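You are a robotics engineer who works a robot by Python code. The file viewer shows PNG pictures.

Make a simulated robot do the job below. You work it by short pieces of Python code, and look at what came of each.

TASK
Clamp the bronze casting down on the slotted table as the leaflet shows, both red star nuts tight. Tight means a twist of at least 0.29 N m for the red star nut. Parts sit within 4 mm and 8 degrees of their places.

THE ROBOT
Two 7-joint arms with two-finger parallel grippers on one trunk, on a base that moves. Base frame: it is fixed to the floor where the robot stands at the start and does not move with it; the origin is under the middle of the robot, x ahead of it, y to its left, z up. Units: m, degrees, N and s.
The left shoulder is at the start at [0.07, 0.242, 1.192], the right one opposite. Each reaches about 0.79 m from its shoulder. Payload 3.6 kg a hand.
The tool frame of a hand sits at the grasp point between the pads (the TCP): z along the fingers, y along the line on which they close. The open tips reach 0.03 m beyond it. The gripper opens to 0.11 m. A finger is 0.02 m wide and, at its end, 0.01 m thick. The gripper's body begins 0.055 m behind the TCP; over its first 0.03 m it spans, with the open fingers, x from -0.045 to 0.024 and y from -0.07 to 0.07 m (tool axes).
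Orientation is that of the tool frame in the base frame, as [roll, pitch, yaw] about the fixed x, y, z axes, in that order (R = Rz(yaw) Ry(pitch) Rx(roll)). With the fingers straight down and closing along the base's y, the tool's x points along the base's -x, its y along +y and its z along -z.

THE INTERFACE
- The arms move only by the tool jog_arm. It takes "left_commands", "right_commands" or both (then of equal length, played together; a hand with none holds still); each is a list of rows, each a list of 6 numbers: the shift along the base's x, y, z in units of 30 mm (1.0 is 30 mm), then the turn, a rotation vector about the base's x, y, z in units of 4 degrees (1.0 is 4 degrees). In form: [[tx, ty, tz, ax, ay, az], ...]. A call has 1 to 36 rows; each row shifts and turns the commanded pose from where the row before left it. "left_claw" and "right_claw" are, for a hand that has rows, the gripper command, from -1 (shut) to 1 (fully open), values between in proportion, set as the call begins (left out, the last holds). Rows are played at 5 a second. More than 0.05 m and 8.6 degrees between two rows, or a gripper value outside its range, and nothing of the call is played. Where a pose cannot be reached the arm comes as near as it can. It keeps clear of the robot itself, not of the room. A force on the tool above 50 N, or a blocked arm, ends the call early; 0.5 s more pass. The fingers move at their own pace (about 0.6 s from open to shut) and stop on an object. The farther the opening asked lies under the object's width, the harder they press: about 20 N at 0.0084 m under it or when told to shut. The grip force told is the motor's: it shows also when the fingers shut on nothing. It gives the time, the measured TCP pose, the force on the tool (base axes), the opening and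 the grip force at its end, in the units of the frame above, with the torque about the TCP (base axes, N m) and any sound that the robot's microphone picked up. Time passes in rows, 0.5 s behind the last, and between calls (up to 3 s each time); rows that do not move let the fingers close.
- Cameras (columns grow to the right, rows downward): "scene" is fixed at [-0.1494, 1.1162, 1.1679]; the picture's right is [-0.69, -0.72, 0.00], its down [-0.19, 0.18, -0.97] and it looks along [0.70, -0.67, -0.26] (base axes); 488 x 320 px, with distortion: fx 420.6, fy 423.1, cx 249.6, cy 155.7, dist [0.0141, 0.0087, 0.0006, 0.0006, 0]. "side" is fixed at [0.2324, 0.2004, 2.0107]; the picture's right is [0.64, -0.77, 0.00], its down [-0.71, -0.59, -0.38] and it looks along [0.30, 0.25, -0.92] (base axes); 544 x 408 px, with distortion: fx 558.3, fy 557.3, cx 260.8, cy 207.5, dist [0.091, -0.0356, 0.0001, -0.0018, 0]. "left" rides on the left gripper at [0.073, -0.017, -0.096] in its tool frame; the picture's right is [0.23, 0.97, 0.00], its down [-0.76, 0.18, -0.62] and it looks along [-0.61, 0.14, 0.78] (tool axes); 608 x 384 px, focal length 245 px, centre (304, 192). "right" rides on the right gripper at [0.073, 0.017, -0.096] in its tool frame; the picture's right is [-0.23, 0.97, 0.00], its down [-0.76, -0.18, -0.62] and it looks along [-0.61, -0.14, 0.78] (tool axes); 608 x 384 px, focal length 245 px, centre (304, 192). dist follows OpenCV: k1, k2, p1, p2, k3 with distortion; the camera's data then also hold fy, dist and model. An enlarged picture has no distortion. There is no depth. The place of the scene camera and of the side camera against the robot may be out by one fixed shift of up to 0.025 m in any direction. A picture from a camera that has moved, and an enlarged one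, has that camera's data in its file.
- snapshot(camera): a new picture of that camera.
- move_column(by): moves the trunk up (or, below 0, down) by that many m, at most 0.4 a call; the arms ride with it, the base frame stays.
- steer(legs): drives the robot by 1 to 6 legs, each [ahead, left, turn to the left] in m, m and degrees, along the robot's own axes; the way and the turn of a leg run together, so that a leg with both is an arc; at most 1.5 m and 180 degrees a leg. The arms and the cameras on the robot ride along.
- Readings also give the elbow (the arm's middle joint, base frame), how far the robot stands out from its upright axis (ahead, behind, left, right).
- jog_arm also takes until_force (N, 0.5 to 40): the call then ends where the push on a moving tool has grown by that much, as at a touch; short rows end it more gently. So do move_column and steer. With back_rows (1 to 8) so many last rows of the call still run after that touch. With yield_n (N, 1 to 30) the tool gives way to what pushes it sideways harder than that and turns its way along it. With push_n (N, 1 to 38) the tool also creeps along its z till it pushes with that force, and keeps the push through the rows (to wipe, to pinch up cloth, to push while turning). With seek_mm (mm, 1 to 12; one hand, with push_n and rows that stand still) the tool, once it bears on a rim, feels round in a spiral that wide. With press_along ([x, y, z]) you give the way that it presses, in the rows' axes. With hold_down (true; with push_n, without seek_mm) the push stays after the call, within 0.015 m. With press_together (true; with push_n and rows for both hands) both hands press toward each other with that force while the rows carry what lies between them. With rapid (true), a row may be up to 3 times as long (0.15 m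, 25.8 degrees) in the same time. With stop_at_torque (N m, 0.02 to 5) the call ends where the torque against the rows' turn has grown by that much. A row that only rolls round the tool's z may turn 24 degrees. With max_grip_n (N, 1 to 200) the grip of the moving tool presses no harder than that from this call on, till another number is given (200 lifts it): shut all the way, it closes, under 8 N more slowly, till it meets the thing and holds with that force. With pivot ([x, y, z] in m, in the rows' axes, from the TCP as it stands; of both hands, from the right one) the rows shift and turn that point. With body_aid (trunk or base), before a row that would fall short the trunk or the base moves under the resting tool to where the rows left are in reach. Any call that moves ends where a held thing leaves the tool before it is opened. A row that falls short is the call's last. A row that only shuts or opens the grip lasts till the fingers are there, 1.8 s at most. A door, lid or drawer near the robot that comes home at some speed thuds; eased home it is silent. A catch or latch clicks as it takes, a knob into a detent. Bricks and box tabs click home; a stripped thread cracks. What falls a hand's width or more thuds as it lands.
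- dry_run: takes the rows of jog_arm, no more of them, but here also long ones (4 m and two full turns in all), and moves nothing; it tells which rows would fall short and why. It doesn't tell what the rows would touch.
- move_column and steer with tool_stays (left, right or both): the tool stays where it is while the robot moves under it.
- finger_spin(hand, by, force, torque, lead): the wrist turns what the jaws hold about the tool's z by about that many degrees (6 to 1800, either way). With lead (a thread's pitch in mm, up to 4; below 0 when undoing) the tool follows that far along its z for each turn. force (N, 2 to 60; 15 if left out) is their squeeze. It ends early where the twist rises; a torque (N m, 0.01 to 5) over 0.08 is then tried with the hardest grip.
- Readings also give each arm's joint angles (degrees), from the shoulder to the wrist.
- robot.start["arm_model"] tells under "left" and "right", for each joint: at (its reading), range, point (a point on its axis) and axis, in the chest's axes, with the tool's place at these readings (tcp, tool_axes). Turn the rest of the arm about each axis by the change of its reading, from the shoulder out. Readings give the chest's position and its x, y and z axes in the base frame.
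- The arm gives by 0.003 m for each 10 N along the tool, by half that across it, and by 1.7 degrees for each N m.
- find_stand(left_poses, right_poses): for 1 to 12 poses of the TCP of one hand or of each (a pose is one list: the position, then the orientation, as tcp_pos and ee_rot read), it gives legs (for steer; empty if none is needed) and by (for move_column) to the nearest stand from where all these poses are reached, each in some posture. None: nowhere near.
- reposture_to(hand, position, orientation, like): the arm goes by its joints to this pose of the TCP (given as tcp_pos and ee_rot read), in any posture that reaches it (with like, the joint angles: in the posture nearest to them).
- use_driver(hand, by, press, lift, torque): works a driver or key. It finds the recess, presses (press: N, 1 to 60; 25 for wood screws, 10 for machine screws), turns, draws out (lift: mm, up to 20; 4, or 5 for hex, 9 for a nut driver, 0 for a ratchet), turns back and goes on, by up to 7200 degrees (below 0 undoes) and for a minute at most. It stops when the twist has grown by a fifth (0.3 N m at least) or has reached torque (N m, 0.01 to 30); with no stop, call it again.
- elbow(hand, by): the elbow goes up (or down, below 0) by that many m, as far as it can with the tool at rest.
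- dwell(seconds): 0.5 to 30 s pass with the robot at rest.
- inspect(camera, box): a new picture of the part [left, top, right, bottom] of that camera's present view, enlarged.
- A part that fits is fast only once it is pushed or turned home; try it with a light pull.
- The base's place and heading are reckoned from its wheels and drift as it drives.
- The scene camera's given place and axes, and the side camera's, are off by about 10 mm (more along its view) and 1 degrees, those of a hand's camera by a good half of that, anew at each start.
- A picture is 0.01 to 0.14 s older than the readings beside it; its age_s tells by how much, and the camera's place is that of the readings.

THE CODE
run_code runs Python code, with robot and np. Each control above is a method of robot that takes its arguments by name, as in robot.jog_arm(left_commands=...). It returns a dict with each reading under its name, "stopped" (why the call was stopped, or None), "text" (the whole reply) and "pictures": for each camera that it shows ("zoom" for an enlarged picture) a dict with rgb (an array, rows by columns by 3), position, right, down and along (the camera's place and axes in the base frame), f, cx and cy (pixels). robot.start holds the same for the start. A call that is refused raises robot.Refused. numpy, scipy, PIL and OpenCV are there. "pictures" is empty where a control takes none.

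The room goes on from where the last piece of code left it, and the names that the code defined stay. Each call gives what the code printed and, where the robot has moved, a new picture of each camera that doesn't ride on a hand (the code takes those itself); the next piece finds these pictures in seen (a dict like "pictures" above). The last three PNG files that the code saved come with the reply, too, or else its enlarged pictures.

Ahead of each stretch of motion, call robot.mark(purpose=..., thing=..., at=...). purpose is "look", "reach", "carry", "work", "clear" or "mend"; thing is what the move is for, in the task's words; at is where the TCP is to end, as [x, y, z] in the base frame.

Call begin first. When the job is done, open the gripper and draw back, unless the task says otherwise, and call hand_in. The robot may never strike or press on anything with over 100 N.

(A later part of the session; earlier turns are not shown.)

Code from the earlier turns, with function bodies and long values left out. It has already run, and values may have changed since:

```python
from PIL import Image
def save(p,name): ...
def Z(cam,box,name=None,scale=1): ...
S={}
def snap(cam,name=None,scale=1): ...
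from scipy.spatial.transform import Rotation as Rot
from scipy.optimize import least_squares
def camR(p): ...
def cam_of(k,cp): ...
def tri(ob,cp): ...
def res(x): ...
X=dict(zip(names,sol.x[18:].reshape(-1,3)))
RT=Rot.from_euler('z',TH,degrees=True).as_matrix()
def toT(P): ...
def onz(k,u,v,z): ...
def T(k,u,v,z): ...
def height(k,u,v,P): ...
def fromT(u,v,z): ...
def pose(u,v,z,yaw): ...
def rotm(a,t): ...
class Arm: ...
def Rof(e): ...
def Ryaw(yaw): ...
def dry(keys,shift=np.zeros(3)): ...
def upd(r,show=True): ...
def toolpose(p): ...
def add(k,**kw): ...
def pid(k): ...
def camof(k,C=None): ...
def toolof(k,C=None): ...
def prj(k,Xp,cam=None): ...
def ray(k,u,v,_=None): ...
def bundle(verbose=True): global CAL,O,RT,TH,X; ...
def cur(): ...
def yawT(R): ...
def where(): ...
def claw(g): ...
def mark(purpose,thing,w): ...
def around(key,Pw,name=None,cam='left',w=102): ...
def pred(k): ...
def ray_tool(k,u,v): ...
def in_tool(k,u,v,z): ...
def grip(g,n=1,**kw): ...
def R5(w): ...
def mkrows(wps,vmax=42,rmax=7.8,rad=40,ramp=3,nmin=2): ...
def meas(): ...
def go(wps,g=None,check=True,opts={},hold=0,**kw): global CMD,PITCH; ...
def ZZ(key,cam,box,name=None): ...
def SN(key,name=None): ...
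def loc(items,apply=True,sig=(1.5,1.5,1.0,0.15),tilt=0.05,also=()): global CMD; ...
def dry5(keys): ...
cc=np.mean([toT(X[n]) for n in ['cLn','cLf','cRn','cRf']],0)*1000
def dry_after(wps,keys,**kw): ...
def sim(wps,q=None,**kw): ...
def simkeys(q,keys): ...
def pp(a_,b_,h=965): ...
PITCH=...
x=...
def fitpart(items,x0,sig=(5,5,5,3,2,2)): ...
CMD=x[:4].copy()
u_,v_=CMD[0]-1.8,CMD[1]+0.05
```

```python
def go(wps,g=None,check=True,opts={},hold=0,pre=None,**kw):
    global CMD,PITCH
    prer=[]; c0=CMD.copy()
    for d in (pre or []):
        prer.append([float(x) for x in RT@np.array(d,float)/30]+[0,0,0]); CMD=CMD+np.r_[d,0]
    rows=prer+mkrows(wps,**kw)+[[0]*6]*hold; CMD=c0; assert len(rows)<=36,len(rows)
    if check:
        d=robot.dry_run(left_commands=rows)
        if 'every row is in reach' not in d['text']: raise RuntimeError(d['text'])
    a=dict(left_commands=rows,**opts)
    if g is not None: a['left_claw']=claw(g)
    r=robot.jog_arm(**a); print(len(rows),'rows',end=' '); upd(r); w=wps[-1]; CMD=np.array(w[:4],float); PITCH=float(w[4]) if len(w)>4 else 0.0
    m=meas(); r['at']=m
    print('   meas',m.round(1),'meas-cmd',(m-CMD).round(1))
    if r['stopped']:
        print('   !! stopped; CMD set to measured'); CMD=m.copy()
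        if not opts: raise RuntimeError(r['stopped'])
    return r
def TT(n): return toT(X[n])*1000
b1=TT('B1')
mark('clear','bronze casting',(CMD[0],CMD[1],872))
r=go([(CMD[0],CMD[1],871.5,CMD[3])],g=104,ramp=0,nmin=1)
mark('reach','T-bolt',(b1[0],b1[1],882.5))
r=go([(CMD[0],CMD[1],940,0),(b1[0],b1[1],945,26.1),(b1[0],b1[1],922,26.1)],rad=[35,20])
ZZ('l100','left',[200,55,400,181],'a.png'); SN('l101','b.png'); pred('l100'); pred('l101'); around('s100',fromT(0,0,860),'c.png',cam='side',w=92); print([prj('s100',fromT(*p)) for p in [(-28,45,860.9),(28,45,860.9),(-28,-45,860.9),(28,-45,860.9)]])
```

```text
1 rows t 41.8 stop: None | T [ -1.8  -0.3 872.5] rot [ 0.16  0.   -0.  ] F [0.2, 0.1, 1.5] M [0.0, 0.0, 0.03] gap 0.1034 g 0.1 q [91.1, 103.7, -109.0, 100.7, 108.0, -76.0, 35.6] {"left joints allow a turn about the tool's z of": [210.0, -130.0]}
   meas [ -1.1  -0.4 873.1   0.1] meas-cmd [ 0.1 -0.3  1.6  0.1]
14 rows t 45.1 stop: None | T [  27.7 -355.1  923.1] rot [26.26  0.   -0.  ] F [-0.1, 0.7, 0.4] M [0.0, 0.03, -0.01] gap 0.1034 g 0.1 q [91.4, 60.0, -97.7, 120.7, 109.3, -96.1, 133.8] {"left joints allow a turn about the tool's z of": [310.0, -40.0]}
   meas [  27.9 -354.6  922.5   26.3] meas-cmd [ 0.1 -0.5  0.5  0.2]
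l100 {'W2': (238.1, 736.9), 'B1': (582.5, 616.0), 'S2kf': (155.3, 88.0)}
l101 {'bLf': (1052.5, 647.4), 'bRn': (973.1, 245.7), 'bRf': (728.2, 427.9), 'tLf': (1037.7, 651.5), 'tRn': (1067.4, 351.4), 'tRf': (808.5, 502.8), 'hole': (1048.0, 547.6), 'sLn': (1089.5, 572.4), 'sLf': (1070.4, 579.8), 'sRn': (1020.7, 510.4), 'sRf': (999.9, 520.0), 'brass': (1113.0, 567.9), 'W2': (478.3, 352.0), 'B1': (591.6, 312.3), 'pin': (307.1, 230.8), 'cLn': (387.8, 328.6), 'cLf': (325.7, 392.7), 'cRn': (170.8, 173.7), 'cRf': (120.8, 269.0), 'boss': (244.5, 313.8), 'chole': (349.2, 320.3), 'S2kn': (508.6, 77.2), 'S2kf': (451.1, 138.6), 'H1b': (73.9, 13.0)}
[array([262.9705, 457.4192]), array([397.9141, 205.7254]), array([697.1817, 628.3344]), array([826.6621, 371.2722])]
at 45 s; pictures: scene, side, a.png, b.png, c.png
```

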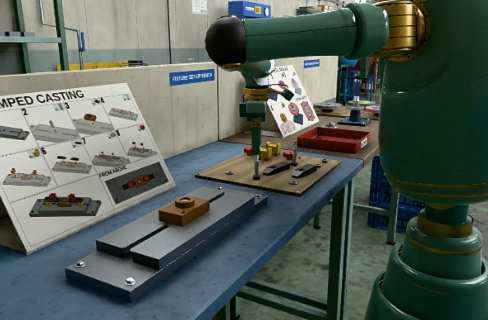

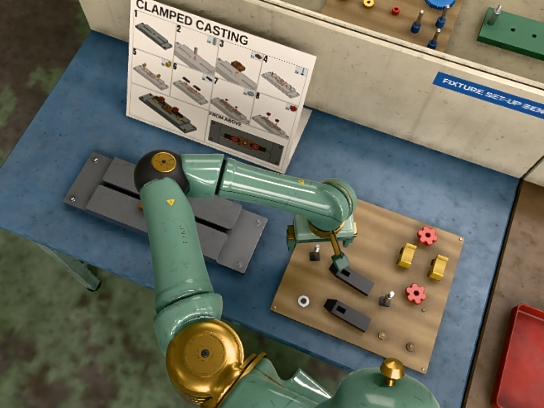

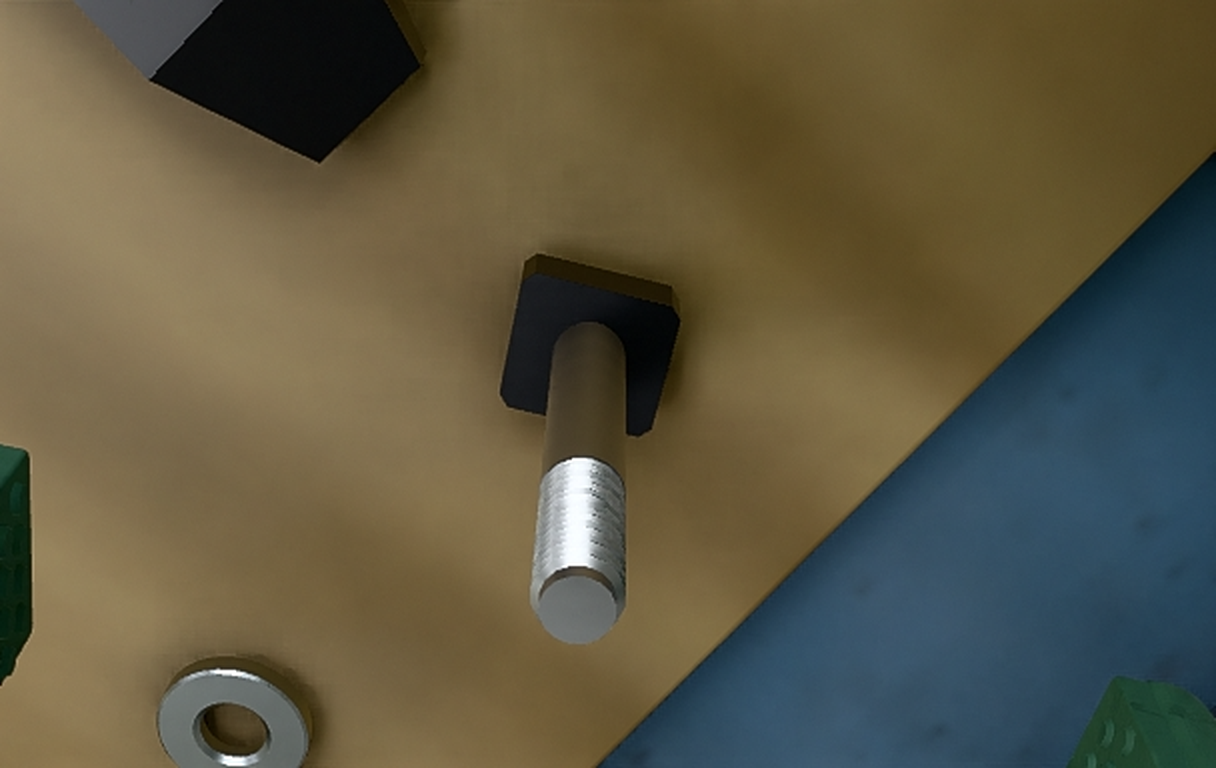

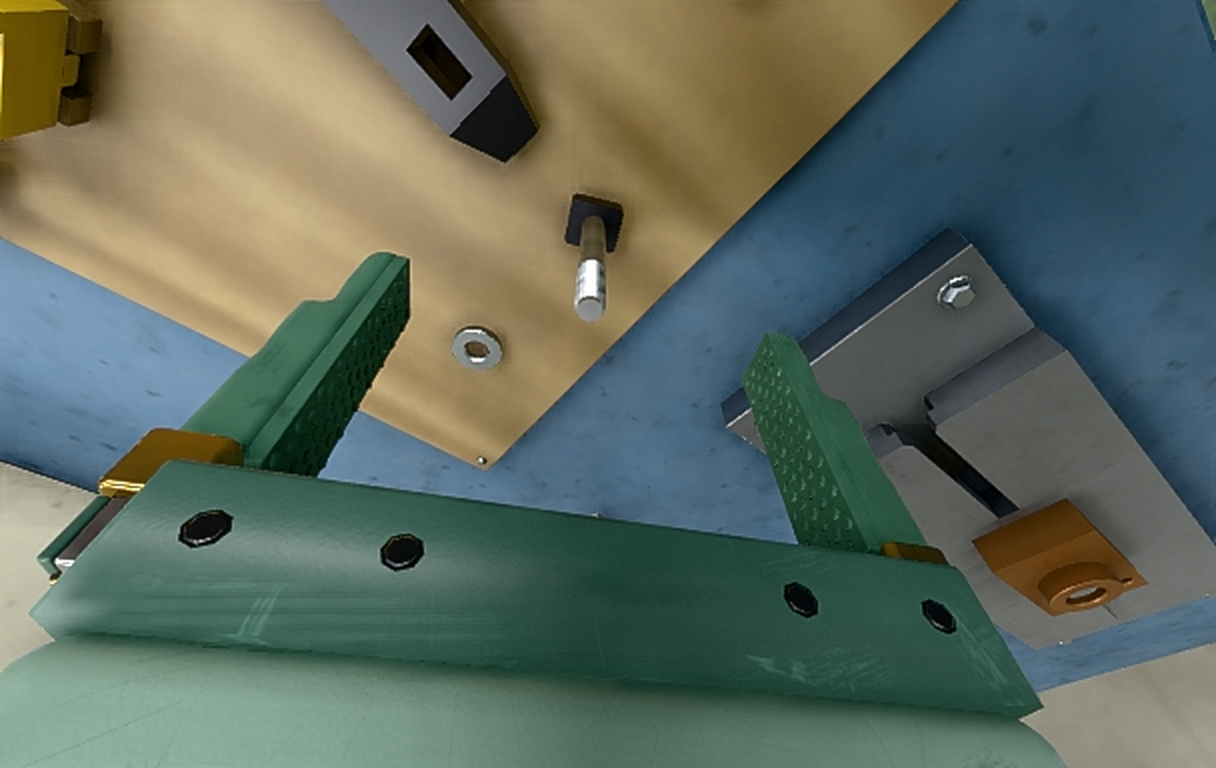

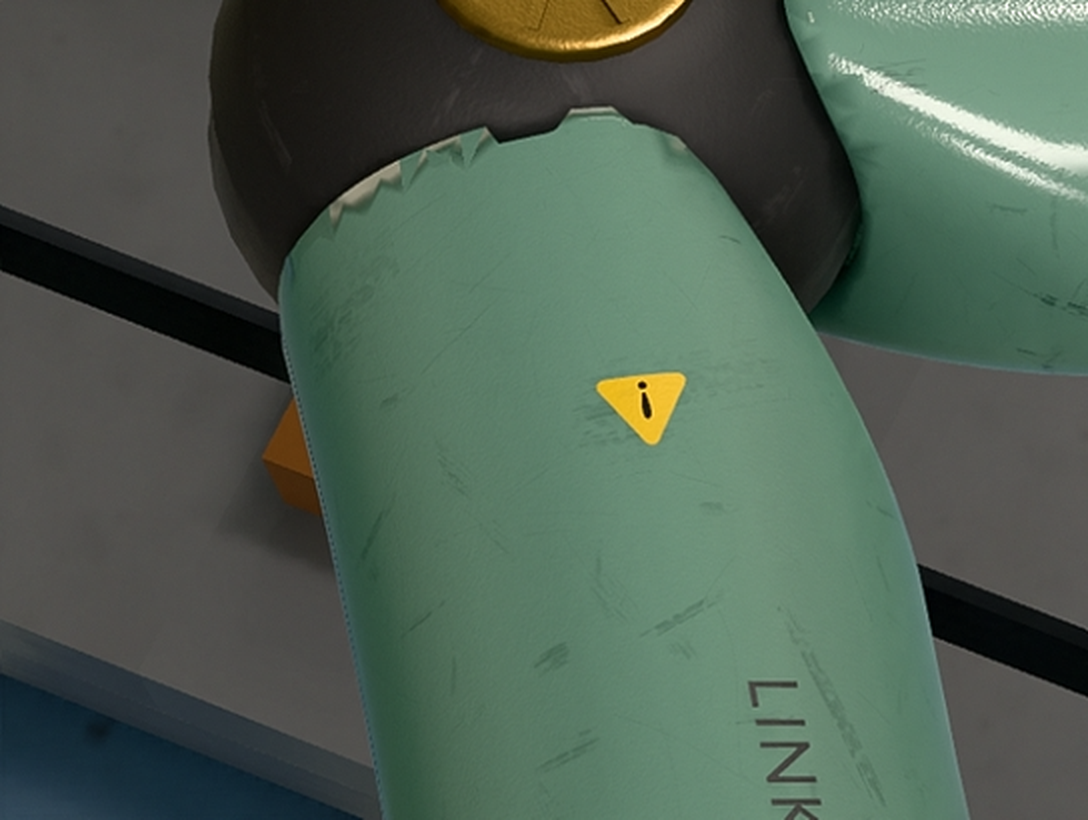

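```python
for n in ['pin','cLn','cLf','cRn','cRf','boss','chole','brass']: X.pop(n)
X.update(kLn=fromT(-28,45,860.9),kLf=fromT(28,45,860.9),kRn=fromT(-28,-45,860.9),kRf=fromT(28,-45,860.9))
loc([('l100','B1',578,609),('l100','W2',232,733),('l100','S2kf',149,79),('l101','bRn',971,243),('l101','bRf',726,427),('l101','tRn',1065,349)],sig=(1.5,1.5,1.5,0.2),tilt=0.08)
hp=np.array([T('l100',u,v,0.8175) for u,v in [(535,273),(671,306),(680,319),(651,429),(638,436),(507,406),(500,395),(522,281)]]); print(hp,hp.mean(0))
for i in (0,2,4,6):
    d=hp[i+1]-hp[i]; print(np.degrees(np.arctan2(d[1],d[0]))%90)
r=go([(b1[0],b1[1],882.5,26.1)],g=28,vmax=14,ramp=1.5)
r=grip(0,n=2)
ZZ('l102','left',[200,105,400,231],'c.png'); pred('l102')
mark('carry','T-bolt',(0,66,893))
r=go([(b1[0],b1[1],962,26.1),(0,180,962,0),(0,180,903,0)],rad=[45,40],vmax=36)
SN('l103','a.png'); ZZ('l104','left',[200,85,400,211],'b.png'); pred('l103')
```

```text
loc [  28.05 -353.17  922.14   26.18    0.05    0.03] minus cmd [0.27 0.92 0.14 0.08] res [-1.2 -0.5  1.  -0.8  0.1  0.7  0.9  1.1  0.9 -0.3  0.9  1. ]
[[  23.  -366.8  817.5]
 [  14.8 -350.   817.5]
 [  15.4 -347.9  817.5]
 [  29.9 -340.9  817.5]
 [  31.9 -341.6  817.5]
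 [  40.2 -358.7  817.5]
 [  39.5 -360.4  817.5]
 [  24.9 -367.5  817.5]] [  27.45  -354.225  817.5  ]
26.01678294077378
25.769327624338718
25.89101427909354
25.933718277433854
5 rows t 46.4 stop: None | T [  28.1 -355.2  883.6] rot [26.26  0.13  0.05] F [0.1, 0.1, 0.3] M [-0.01, 0.0, 0.02] gap 0.0278 g 0.1 q [85.9, 58.5, -98.6, 118.1, 102.3, -91.3, 131.8] {"left joints allow a turn about the tool's z of": [300.0, -40.0]}
   meas [  28.  -354.7  883.1   26.2] meas-cmd [ 0.3 -0.6  0.6  0.1]
t 47.2 stop: None | T [  28.5 -355.4  884. ] rot [26.26  0.13  0.05] F [0.2, 0.0, 0.7] M [-0.02, 0.02, -0.01] gap 0.0092 g 19.9 q [86.0, 58.5, -98.6, 118.1, 102.4, -91.3, 131.8] {'left_mean force': [-0.01, 0.44, -0.07], 'right_mean force': [-0.05, 0.09, -0.2], "left joints allow a turn about the tool's z of": [300.0, -40.0]}
   meas [  28.5 -354.8  883.5   26.2] meas-cmd [ 0.7 -0.7  1.   0.1]
l102 {'W2': (184.4, 588.0), 'B1': (572.7, 558.2)}
21 rows t 51.9 stop: None | T [ -0.9 178.4 904.4] rot [0.36 0.   0.3 ] F [0.2, 0.3, 0.1] M [0.03, 0.0, 0.04] gap 0.0092 g 20.2 q [100.9, 99.1, -114.2, 57.6, 125.9, -85.1, -1.4] {"left joints allow a turn about the tool's z of": [170.0, -170.0]}
   meas [ -0.2 179.  903.9   0.3] meas-cmd [-0.2 -1.   0.9  0.3]
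l103 {'bLn': (780.1, 75.9), 'bLf': (653.4, 401.5), 'tLn': (574.6, 20.0), 'tLf': (514.4, 407.4), 'hole': (8.6, 148.1), 'sLn': (203.7, 172.8), 'sLf': (214.0, 210.9), 'kLn': (77.4, 96.3), 'kLf': (153.6, 294.8)}
at 52 s; pictures: scene, side, c.png, a.png, b.png
```

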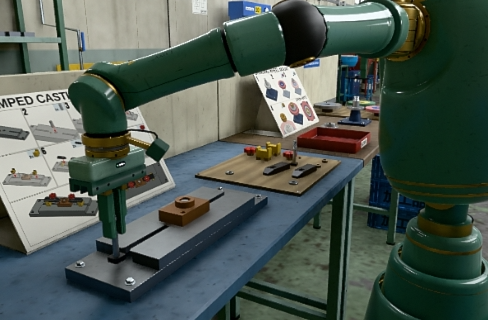

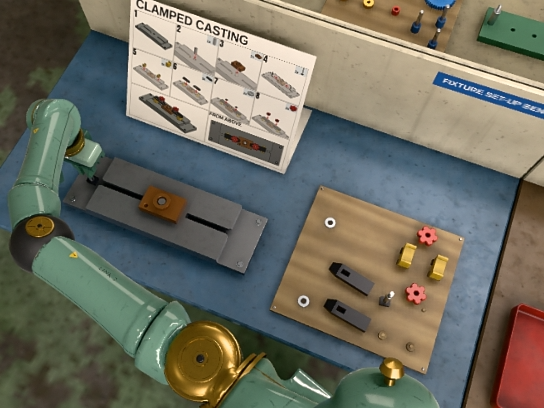

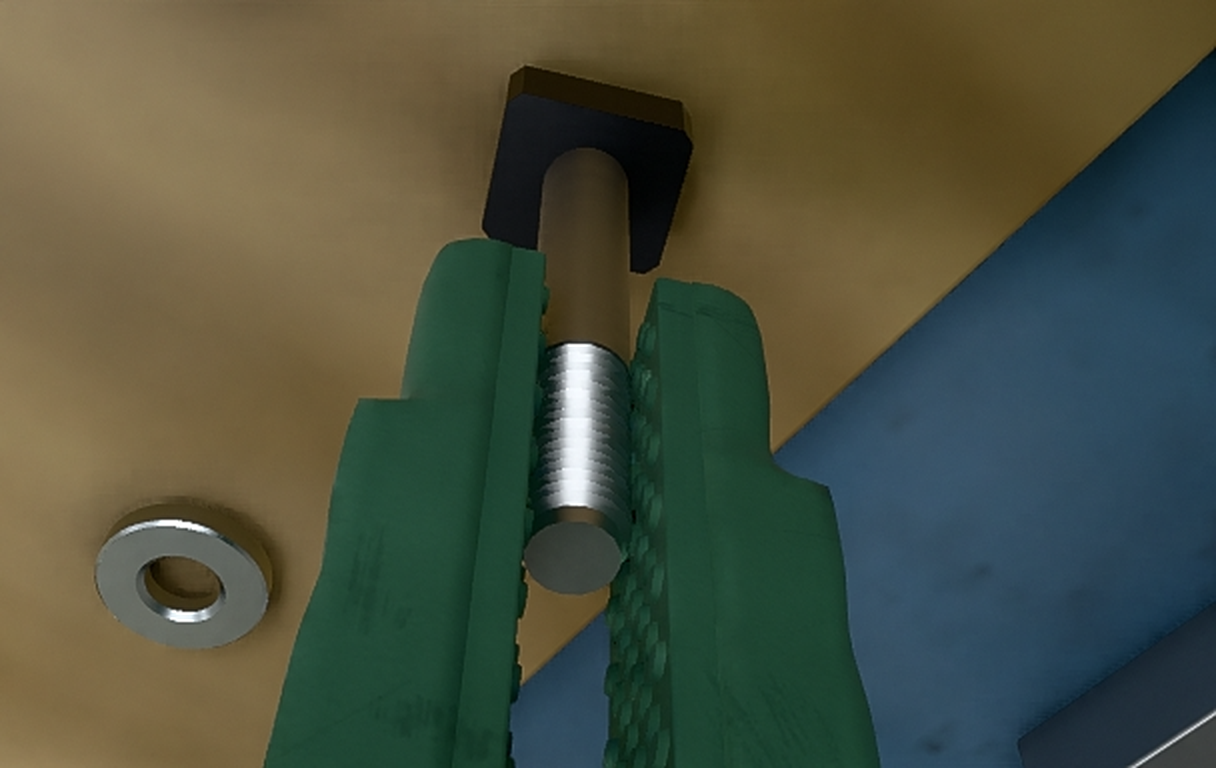

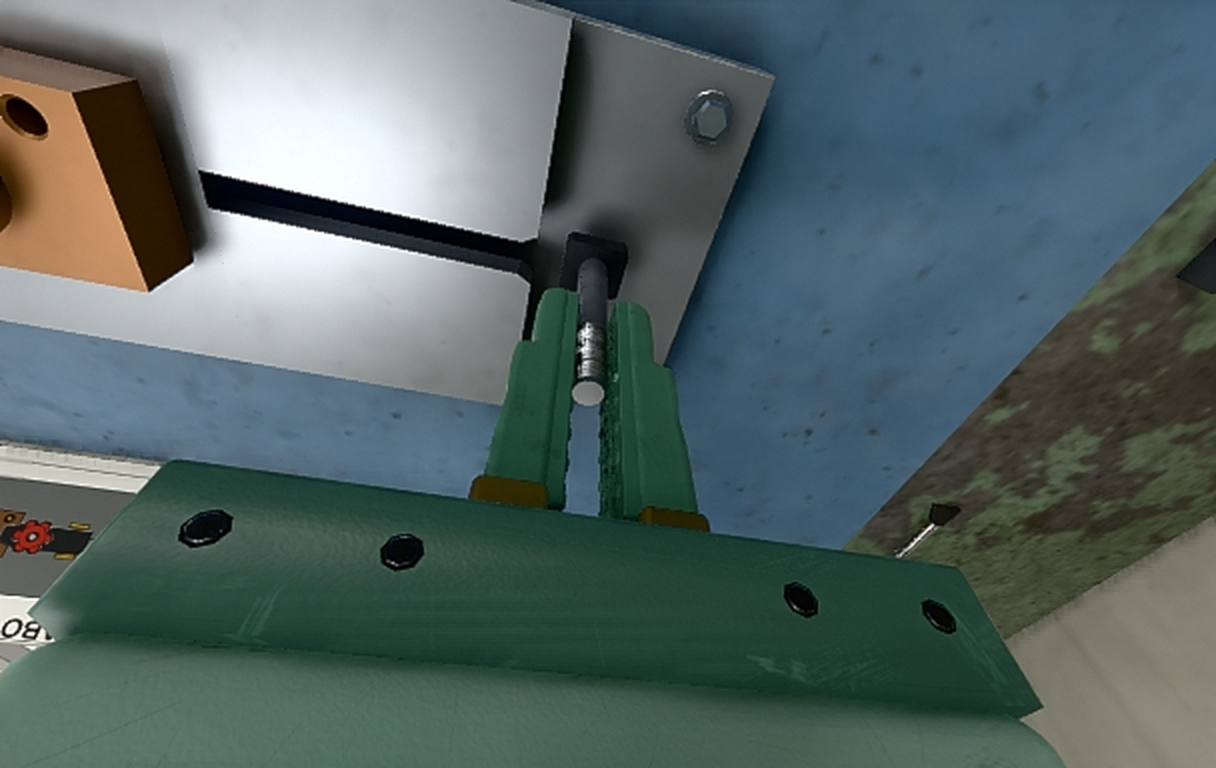

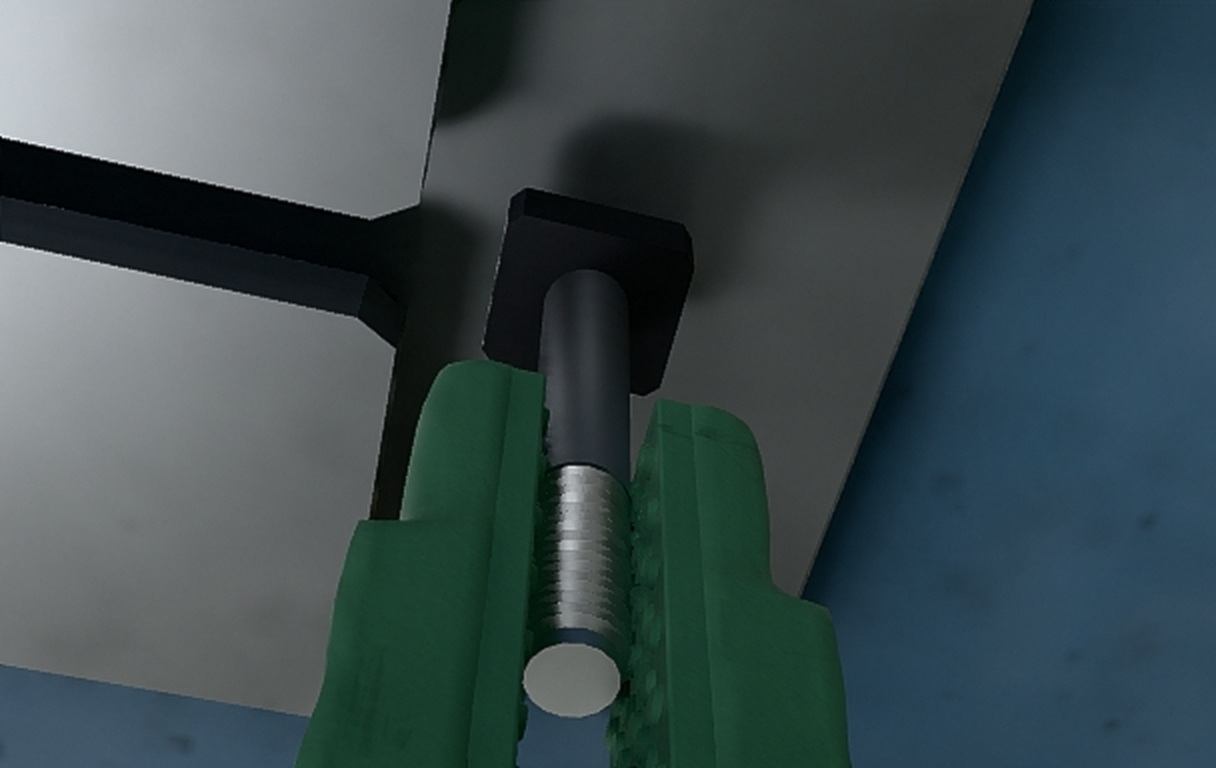

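```python
x=loc([('l104',(-6,155,838.9),371,219),('l104',(-9,160,838.9),420,204),('l104',(6,155,838.9),358,317),('l104',(9,160,838.9),396,348),('l103','bLn',775,76),('l103','tLn',573,18),('l103','sLn',198,170),('l103','sLf',209,208),('l103','kLn',73,92),('l103','kLf',148,292)],apply=False,sig=(1.5,1.5,1.5,0.3),tilt=0.15)
around('c104',fromT(0,172,838),None,cam='scene',w=82)
Image.fromarray(np.clip((S['c104']['rgb']/255.)**0.55*255,0,255).astype(np.uint8)).resize((976,642),Image.LANCZOS).save('a.png')
xb=fitpart([('l104',(-9.6,-9.5,0),526,188),('l104',(-9.6,9.5,0),684,224),('l104',(-8.1,11,9),694,268),('l104',(8.1,11,9),659,387),('l104',(9.6,9.5,9),645,395),('l104',(8.1,-11,9),483,348),('l104',(0,0,76),572,680)],[0,180,829.5,0,0,0],sig=(5,5,0.7,3,1,1))
print([prj('c104',fromT(*(xb[:3]+p))) for p in [(-8.1,11,0),(8.1,11,0),(-8.1,11,9),(-9.6,-9.5,0)]],[prj('c104',fromT(*p)) for p in [(-9,160,838.9),(-14,160,818.8)]])
```

```text
loc [ -0.05 181.07 902.86   0.29   0.01   0.05] minus cmd [-0.05  1.07 -0.14  0.29] res [ 0.   0.4 -0.6  0.3 -0.3 -1.6  0.8 -0.9  2.5  0.6 -1.1  1.2  1.2  0.4  0.4  0.7 -1.5  0.7  0.2  0.7]
part [ -0.33 180.92 828.65  -0.16   0.46  -0.11] res [ 0.7 -3.4 -0.9 -2.8  0.8  0.3  0.7  2.  -0.2  2.  -1.1  2.8 -0.1 -0.2]
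[array([435.9023, 482.5774]), array([347.5732, 452.7909]), array([430.6147, 421.2269]), array([557.0922, 418.5478])] [array([607.3879, 313.6108]), array([644.4778, 454.4539])]
at 52 s; pictures: a.png
```

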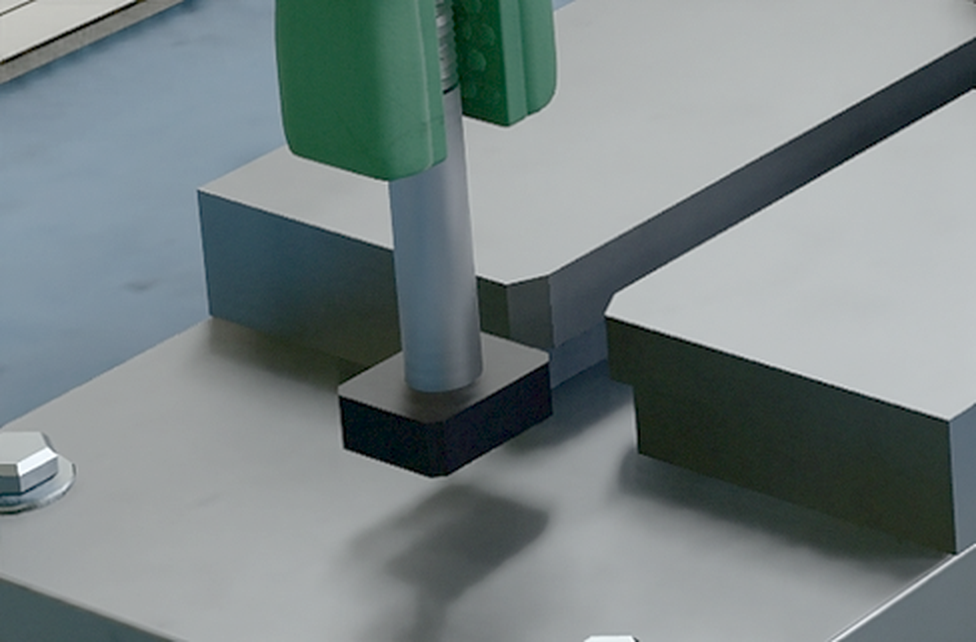

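```python
CMD=x[:4].copy()
r=go([(0,180,893.1,0.3),(0.1,66.1,893.1,0.3)],rad=3,vmax=5,ramp=0,opts=dict(until_force=5))
SN('l105','a.png'); ZZ('l106','left',[200,85,400,211],'b.png'); pred('l105'); pred('l106'); around('c106',fromT(0,66,865),'c.png',cam='scene',w=82); print(prj('c106',fromT(0,66,850)))
```

```text
25 rows t 57.3 stop: None | T [  0.6  63.9 894.9] rot [ 0.56  0.   -0.  ] F [0.5, -0.9, -1.6] M [0.05, 0.01, 0.0] gap 0.0092 g 20.1 q [97.5, 106.0, -109.6, 89.5, 114.1, -82.7, 24.2] {"left joints allow a turn about the tool's z of": [200.0, -150.0]}
   meas [  0.3  64.9 894.8   0.5] meas-cmd [ 0.2 -1.2  1.7  0.2]
l105 {'bLn': (1101.5, 174.8), 'bLf': (869.1, 453.6), 'tLn': (970.3, 139.6), 'tLf': (760.6, 464.6), 'hole': (390.6, 243.0), 'sLn': (563.3, 264.3), 'sLf': (557.1, 296.3), 'sRn': (195.9, 182.6), 'sRf': (207.2, 222.4), 'kLn': (536.1, 215.9), 'kLf': (511.4, 378.2), 'kRn': (156.8, 127.2), 'kRf': (216.2, 324.5)}
l106 {'sLn': (496.6, 287.6), 'sLf': (477.7, 384.9), 'kLn': (413.7, 140.7), 'kLf': (338.7, 633.8)}
[500.737  423.5166]
at 57 s; pictures: scene, side, a.png, b.png, c.png
```

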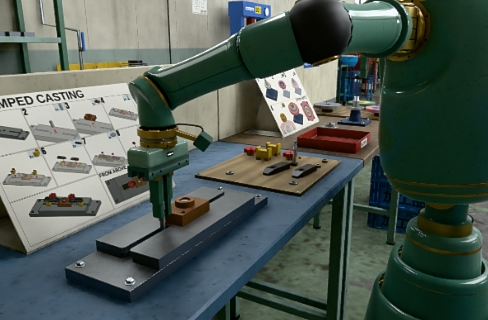

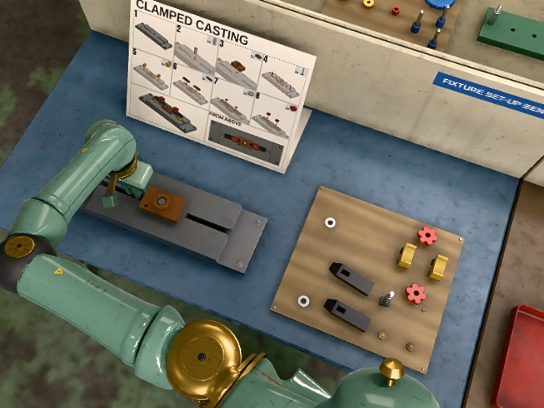

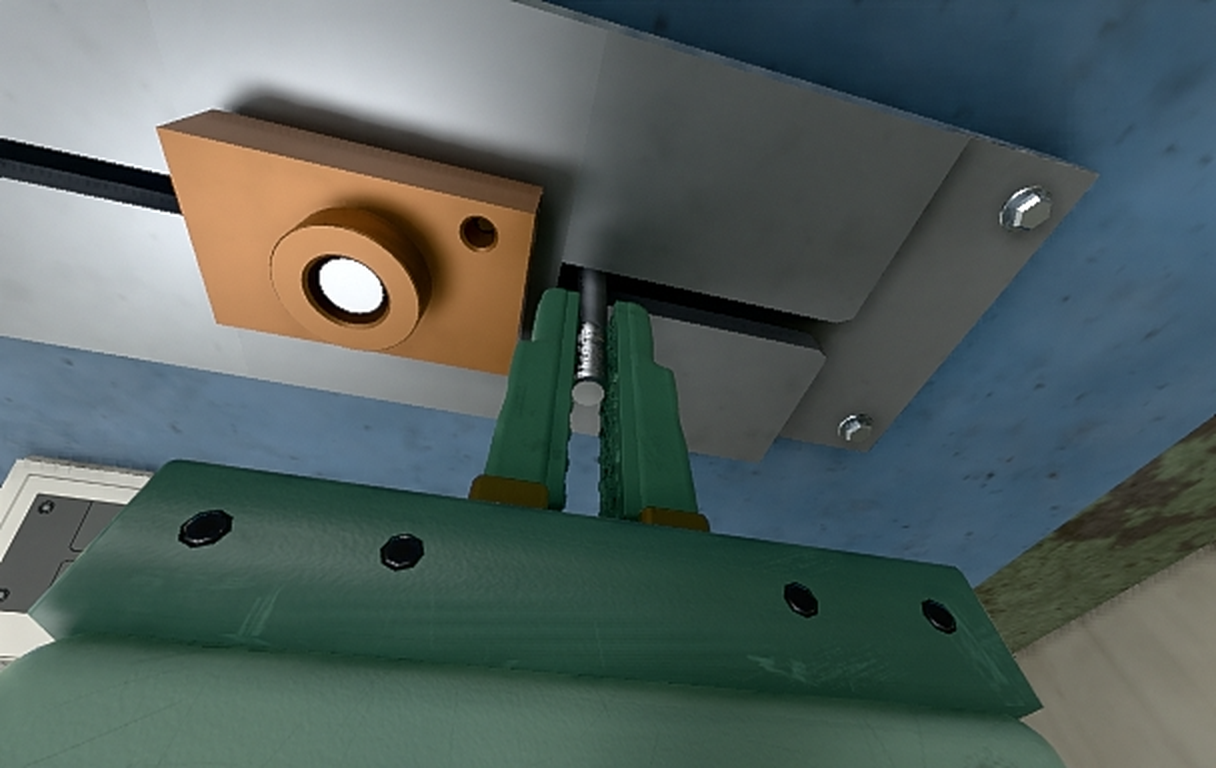

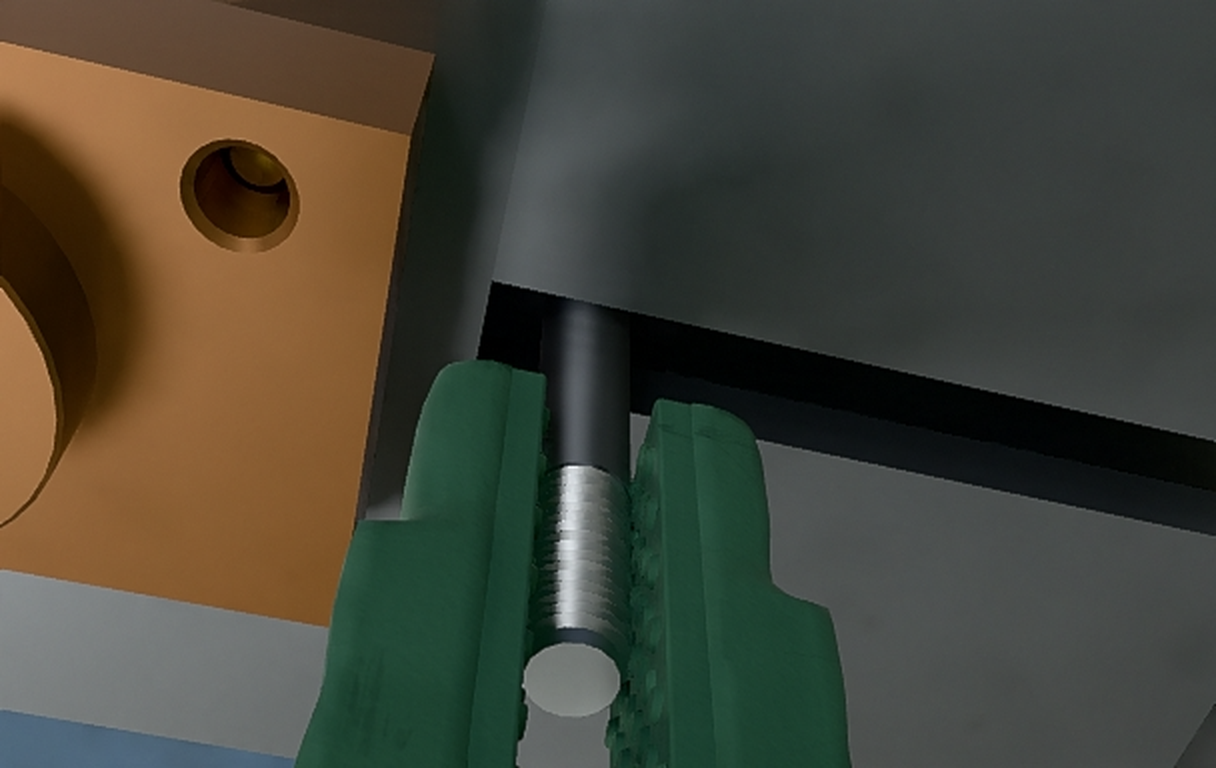

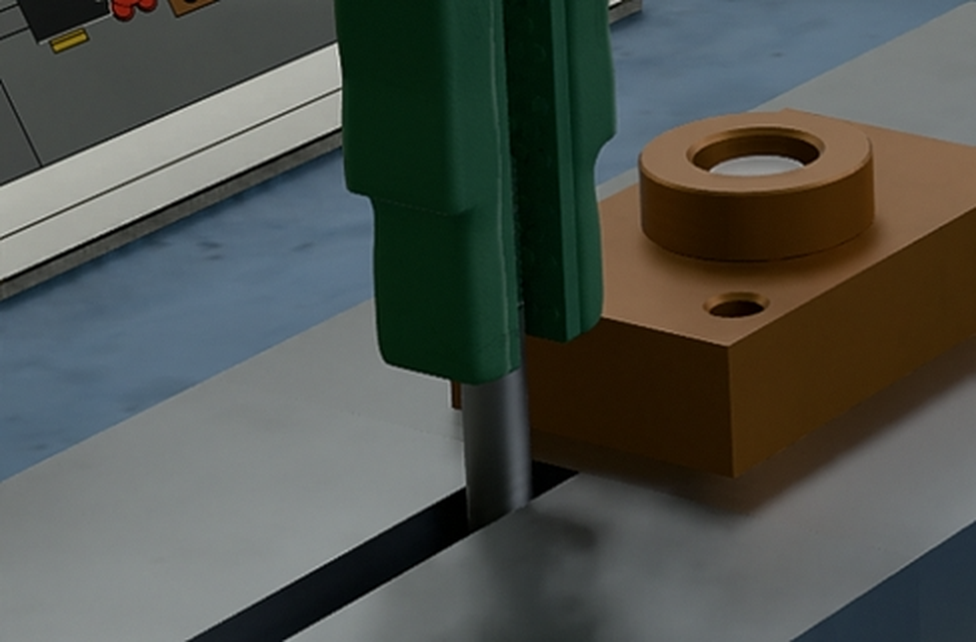

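```python
x=loc([('l106','sLn',492,281),('l106','kLn',411,135),('l105','kRn',156,127),('l105','kRf',216,323),('l105','bLn',1099,175),('l105','bLf',868,452),('l105','tLn',969,138),('l105','tLf',759,462)],sig=(1.5,1.5,1.5,0.3),tilt=0.1)
X.pop('B1'); b2=TT('B2')
mark('clear','T-bolt',(CMD[0],CMD[1],945))
grip(26)
mark('reach','T-bolt',(b2[0],b2[1],882.5))
r=go([(CMD[0],CMD[1],962,CMD[3]),(b2[0],b2[1],945,11.5),(b2[0],b2[1],922,11.5)],rad=[30,20])
ZZ('l110','left',[200,55,400,181],'a.png'); SN('l111','b.png'); pred('l110'); pred('l111'); around('s110',fromT(0,45,870),'c.png',cam='side',w=92); print(prj('s110',fromT(0,66,894.8)))
```

```text
loc [  0.26  66.51 893.79   0.32   0.02  -0.02] minus cmd [0.16 0.41 0.69 0.02] res [ 1.4  1.5 -0.9 -0.1  0.5 -1.8 -0.2 -0.5  0.2 -1.6 -0.1  0.1 -1.   0.1  0.4  1. ]
t 57.9 stop: None | T [ -0.8  64.6 893.9] rot [ 0.36  0.   -0.  ] F [-0.6, 0.3, -0.6] M [-0.02, 0.0, 0.01] gap 0.0262 g 0.0 q [97.5, 106.1, -109.7, 89.6, 114.1, -82.6, 24.2] {'left_mean force': [0.21, 0.44, -0.17], 'right_mean force': [0.09, 0.22, -0.08], "left joints allow a turn about the tool's z of": [200.0, -150.0]}
   meas [ -0.6  64.6 893.7   0.4] meas-cmd [-0.9 -1.9 -0.1  0.1]
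19 rows t 62.1 stop: None | T [ -11.8 -531.9  924.4] rot [11.56 -0.06  0.22] F [0.4, -0.8, 0.1] M [0.01, 0.02, -0.01] gap 0.0262 g 0.0 q [92.4, 27.4, -98.3, 109.4, 111.5, -98.1, 141.0] {"left joints allow a turn about the tool's z of": [340.0, -60.0]}
   meas [ -11.  -530.4  923.5   11.5] meas-cmd [-1.1 -2.2  1.5 -0. ]
l110 {'B2': (582.5, 615.8), 'N1': (114.2, 489.0), 'S2tn': (854.3, 478.8), 'S2tf': (721.5, 627.3), 'S1tf': (884.0, 71.5)}
l111 {'bRn': (1181.4, 368.3), 'bRf': (958.0, 518.0), 'tRf': (1042.2, 567.4), 'W1': (992.5, 242.8), 'W2': (749.9, 499.7), 'B2': (591.6, 312.2), 'scLn': (1146.3, 216.5), 'N1': (437.5, 270.5), 'N2': (407.7, 478.1), 'S2tn': (681.0, 267.1), 'S2tf': (637.3, 316.0), 'S1tn': (748.3, 49.7), 'S1tf': (690.8, 133.2), 'S1kn': (901.9, 185.3), 'S1kf': (841.6, 246.9), 'S2kn': (804.1, 356.6), 'S2kf': (758.4, 394.6), 'H1nl': (516.3, 418.9), 'H1nr': (470.2, 404.6), 'H1fl': (490.4, 475.4), 'H2nl': (361.9, 369.6), 'H2nr': (307.4, 352.5), 'H2fl': (349.6, 435.4), 'H1b': (523.9, 379.6), 'H2b': (385.2, 331.9)}
[415.914  323.0965]
at 62 s; pictures: scene, side, a.png, b.png, c.png
```

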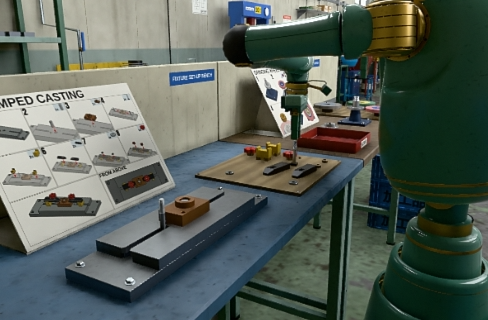

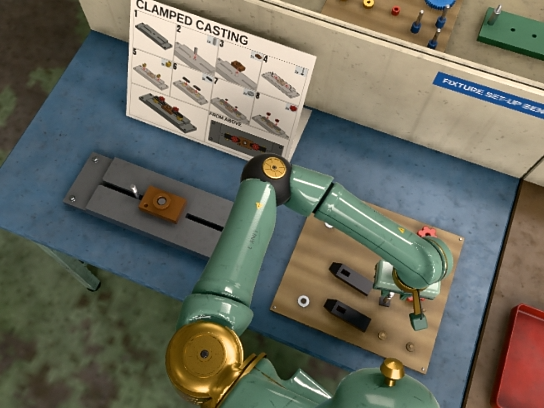

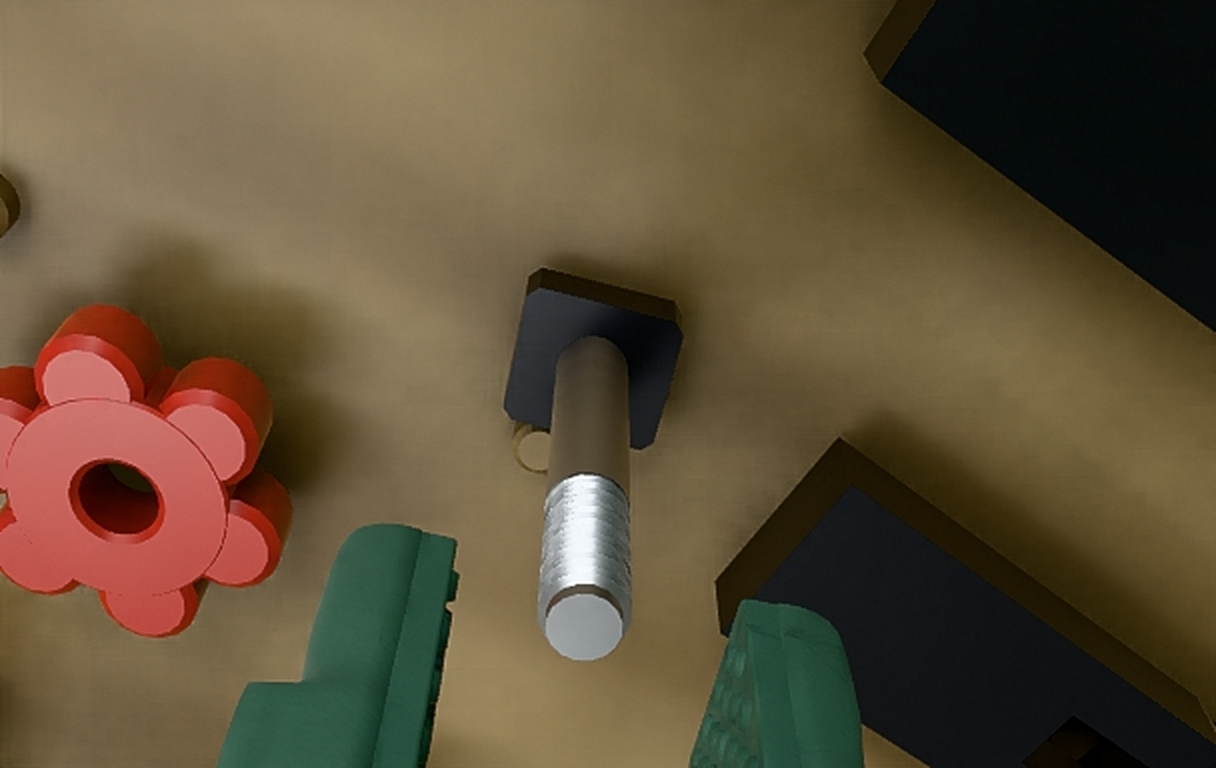

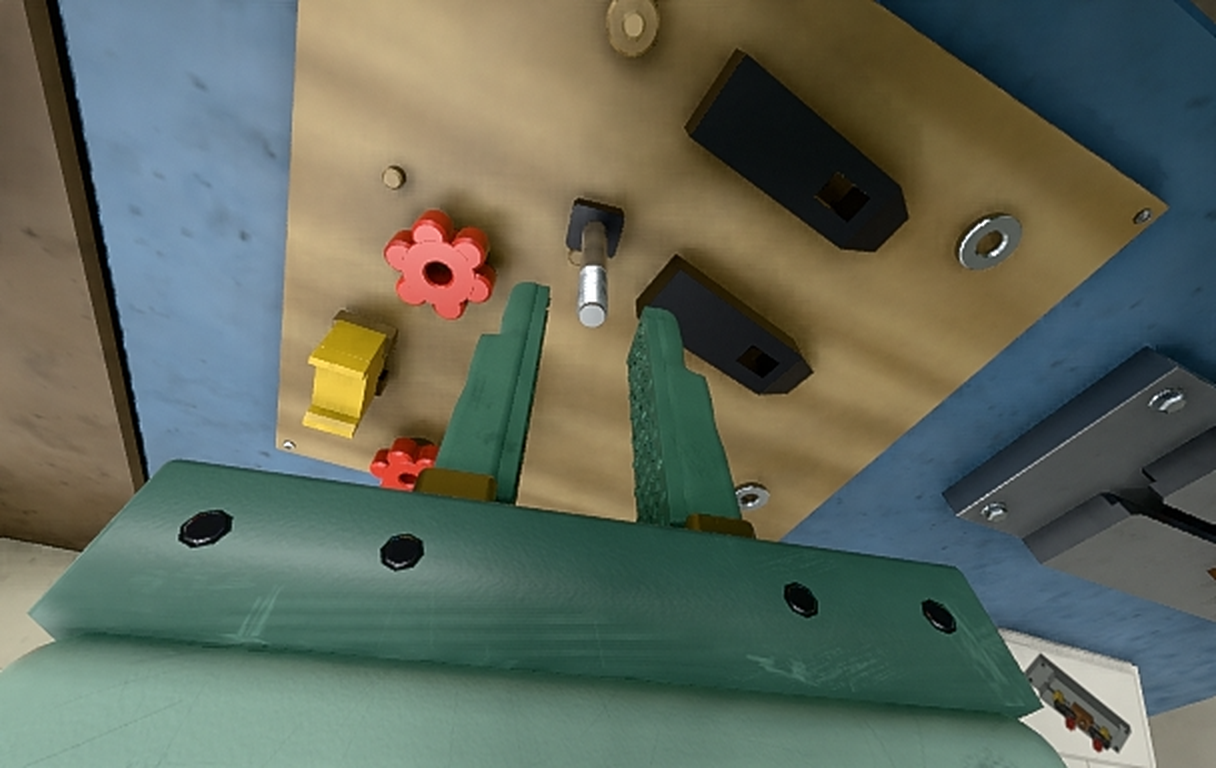

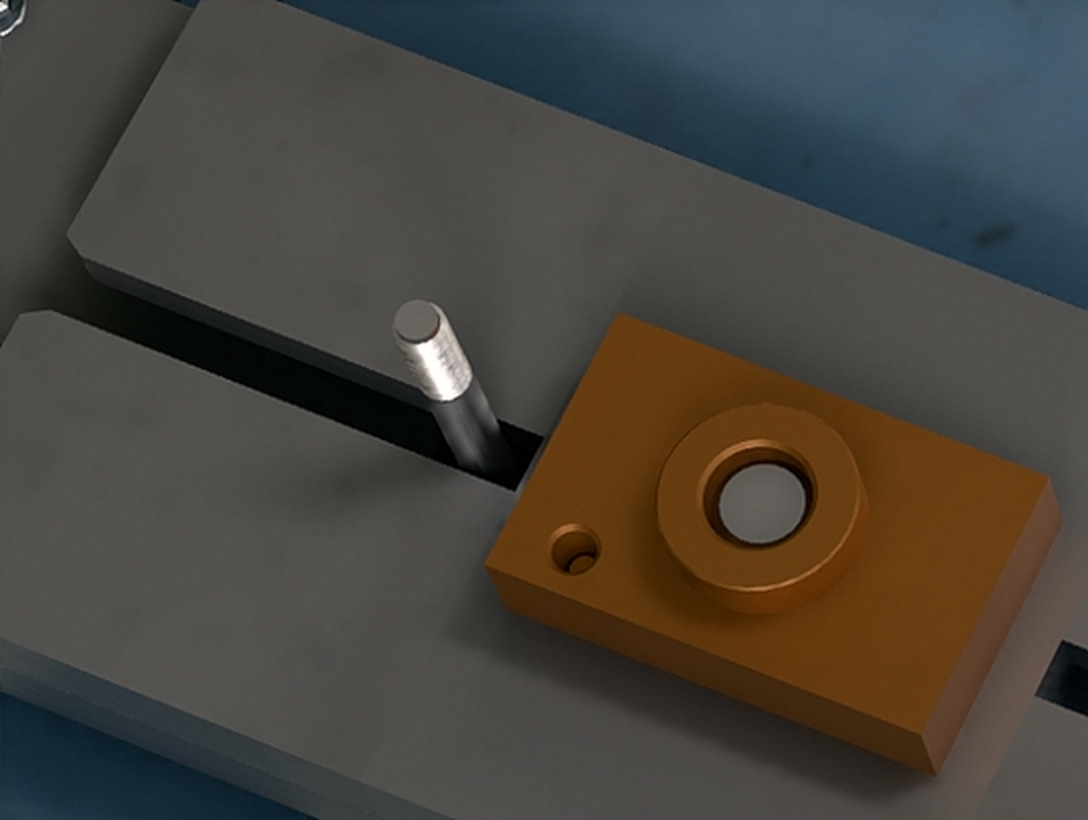

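```python
print('left bolt',T('s110',417,321,0.8948))
loc([('l110','B2',584,626),('l110','N1',116,500),('l110','S2tn',852,487),('l110','S1tf',881,83),('l111','W1',988,243),('l111','S1tn',745,55),('l111','H2nr',309,356),('l111','H2fl',351,438),('l111','bRf',956,516)],sig=(1.5,1.5,1.5,0.2),tilt=0.08)
hp=np.array([T('l110',u,v,0.8165) for u,v in [(540,287),(674,319),(683,332),(653,441),(640,449),(511,420),(504,408),(526,295)]]); print(hp.mean(0))
ang=[np.degrees(np.arctan2(*(hp[i+1]-hp[i])[[1,0]]))%90 for i in (0,2,4,6)]; print(ang); ya=float(np.mean(ang))
r=go([(b2[0],b2[1],882.5,ya)],vmax=14,ramp=1.5)
r=grip(0,n=2)
mark('carry','T-bolt',(0,-66,893))
r=go([(b2[0],b2[1],930,ya),(0,-180,925,0),(0,-180,903,0)],rad=[22,20],vmax=34)
X.pop('B2')
SN('l113','a.png'); ZZ('l114','left',[200,85,400,211],'b.png'); pred('l113');around('c114',fromT(0,-172,845),'c.png',cam='scene',w=82);
```

```text
left bolt [  0.5  66.  894.8]
loc [ -11.29 -528.8   922.47   11.38    0.08    0.03] minus cmd [-1.37 -0.64  0.47 -0.12] res [-1.5  0.1  0.9 -1.2  0.2 -0.5 -0.6  0.8  1.9  1.7  1.4 -0.3  0.3 -0.5  0.2 -0.5  1.1  1.8]
[ -10.125 -528.275  816.5  ]
[np.float64(11.188799928251782), np.float64(10.965196685137991), np.float64(11.250681430495192), np.float64(10.898725805752917)]
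5 rows t 63.4 stop: None | T [  -8.9 -528.9  882. ] rot [11.26  0.04  0.2 ] F [0.4, 0.3, 0.0] M [-0.01, -0.02, 0.01] gap 0.0262 g 0.1 q [87.2, 26.9, -99.6, 106.6, 105.0, -94.9, 138.4] {"left joints allow a turn about the tool's z of": [320.0, -40.0]}
   meas [  -9.2 -529.2  881.9   11.3] meas-cmd [ 0.7 -1.1 -0.6  0.2]
t 64.2 stop: None | T [  -8.5 -529.   881.7] rot [10.86  0.23  0.16] F [0.3, 0.1, 0.4] M [0.03, 0.0, 0.01] gap 0.0094 g 20.4 q [87.1, 26.9, -99.5, 106.5, 105.0, -95.0, 137.8] {'left_mean force': [0.25, -0.13, 0.41], 'right_mean force': [0.24, 0.13, -0.3], "left joints allow a turn about the tool's z of": [320.0, -40.0]}
   meas [  -8.9 -528.8  881.6   10.9] meas-cmd [ 1.1 -0.6 -0.9 -0.2]
15 rows t 67.7 stop: None | T [   1.4 -180.1  902.3] rot [-0.04  0.   -0.2 ] F [0.7, 0.0, -0.6] M [-0.02, -0.04, -0.01] gap 0.0094 g 19.9 q [84.4, 90.8, -97.2, 124.1, 103.3, -86.2, 76.7] {"left joints allow a turn about the tool's z of": [250.0, -90.0]}
   meas [   1.6 -180.3  902.    -0.1] meas-cmd [ 1.6 -0.3 -1.  -0.1]
l113 {'bRf': (467.0, 368.2), 'tLf': (1174.5, 518.9), 'tRn': (718.0, 61.7), 'tRf': (603.7, 422.5), 'hole': (1021.6, 365.7), 'sLn': (1142.1, 378.9), 'sLf': (1117.4, 400.3), 'sRn': (912.3, 327.9), 'sRf': (894.0, 353.2), 'W2': (183.0, 386.9), 'kLf': (1096.5, 467.5), 'kRn': (1013.3, 314.1), 'kRf': (909.6, 433.3)}
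at 68 s; pictures: scene, side, a.png, b.png, c.png
```

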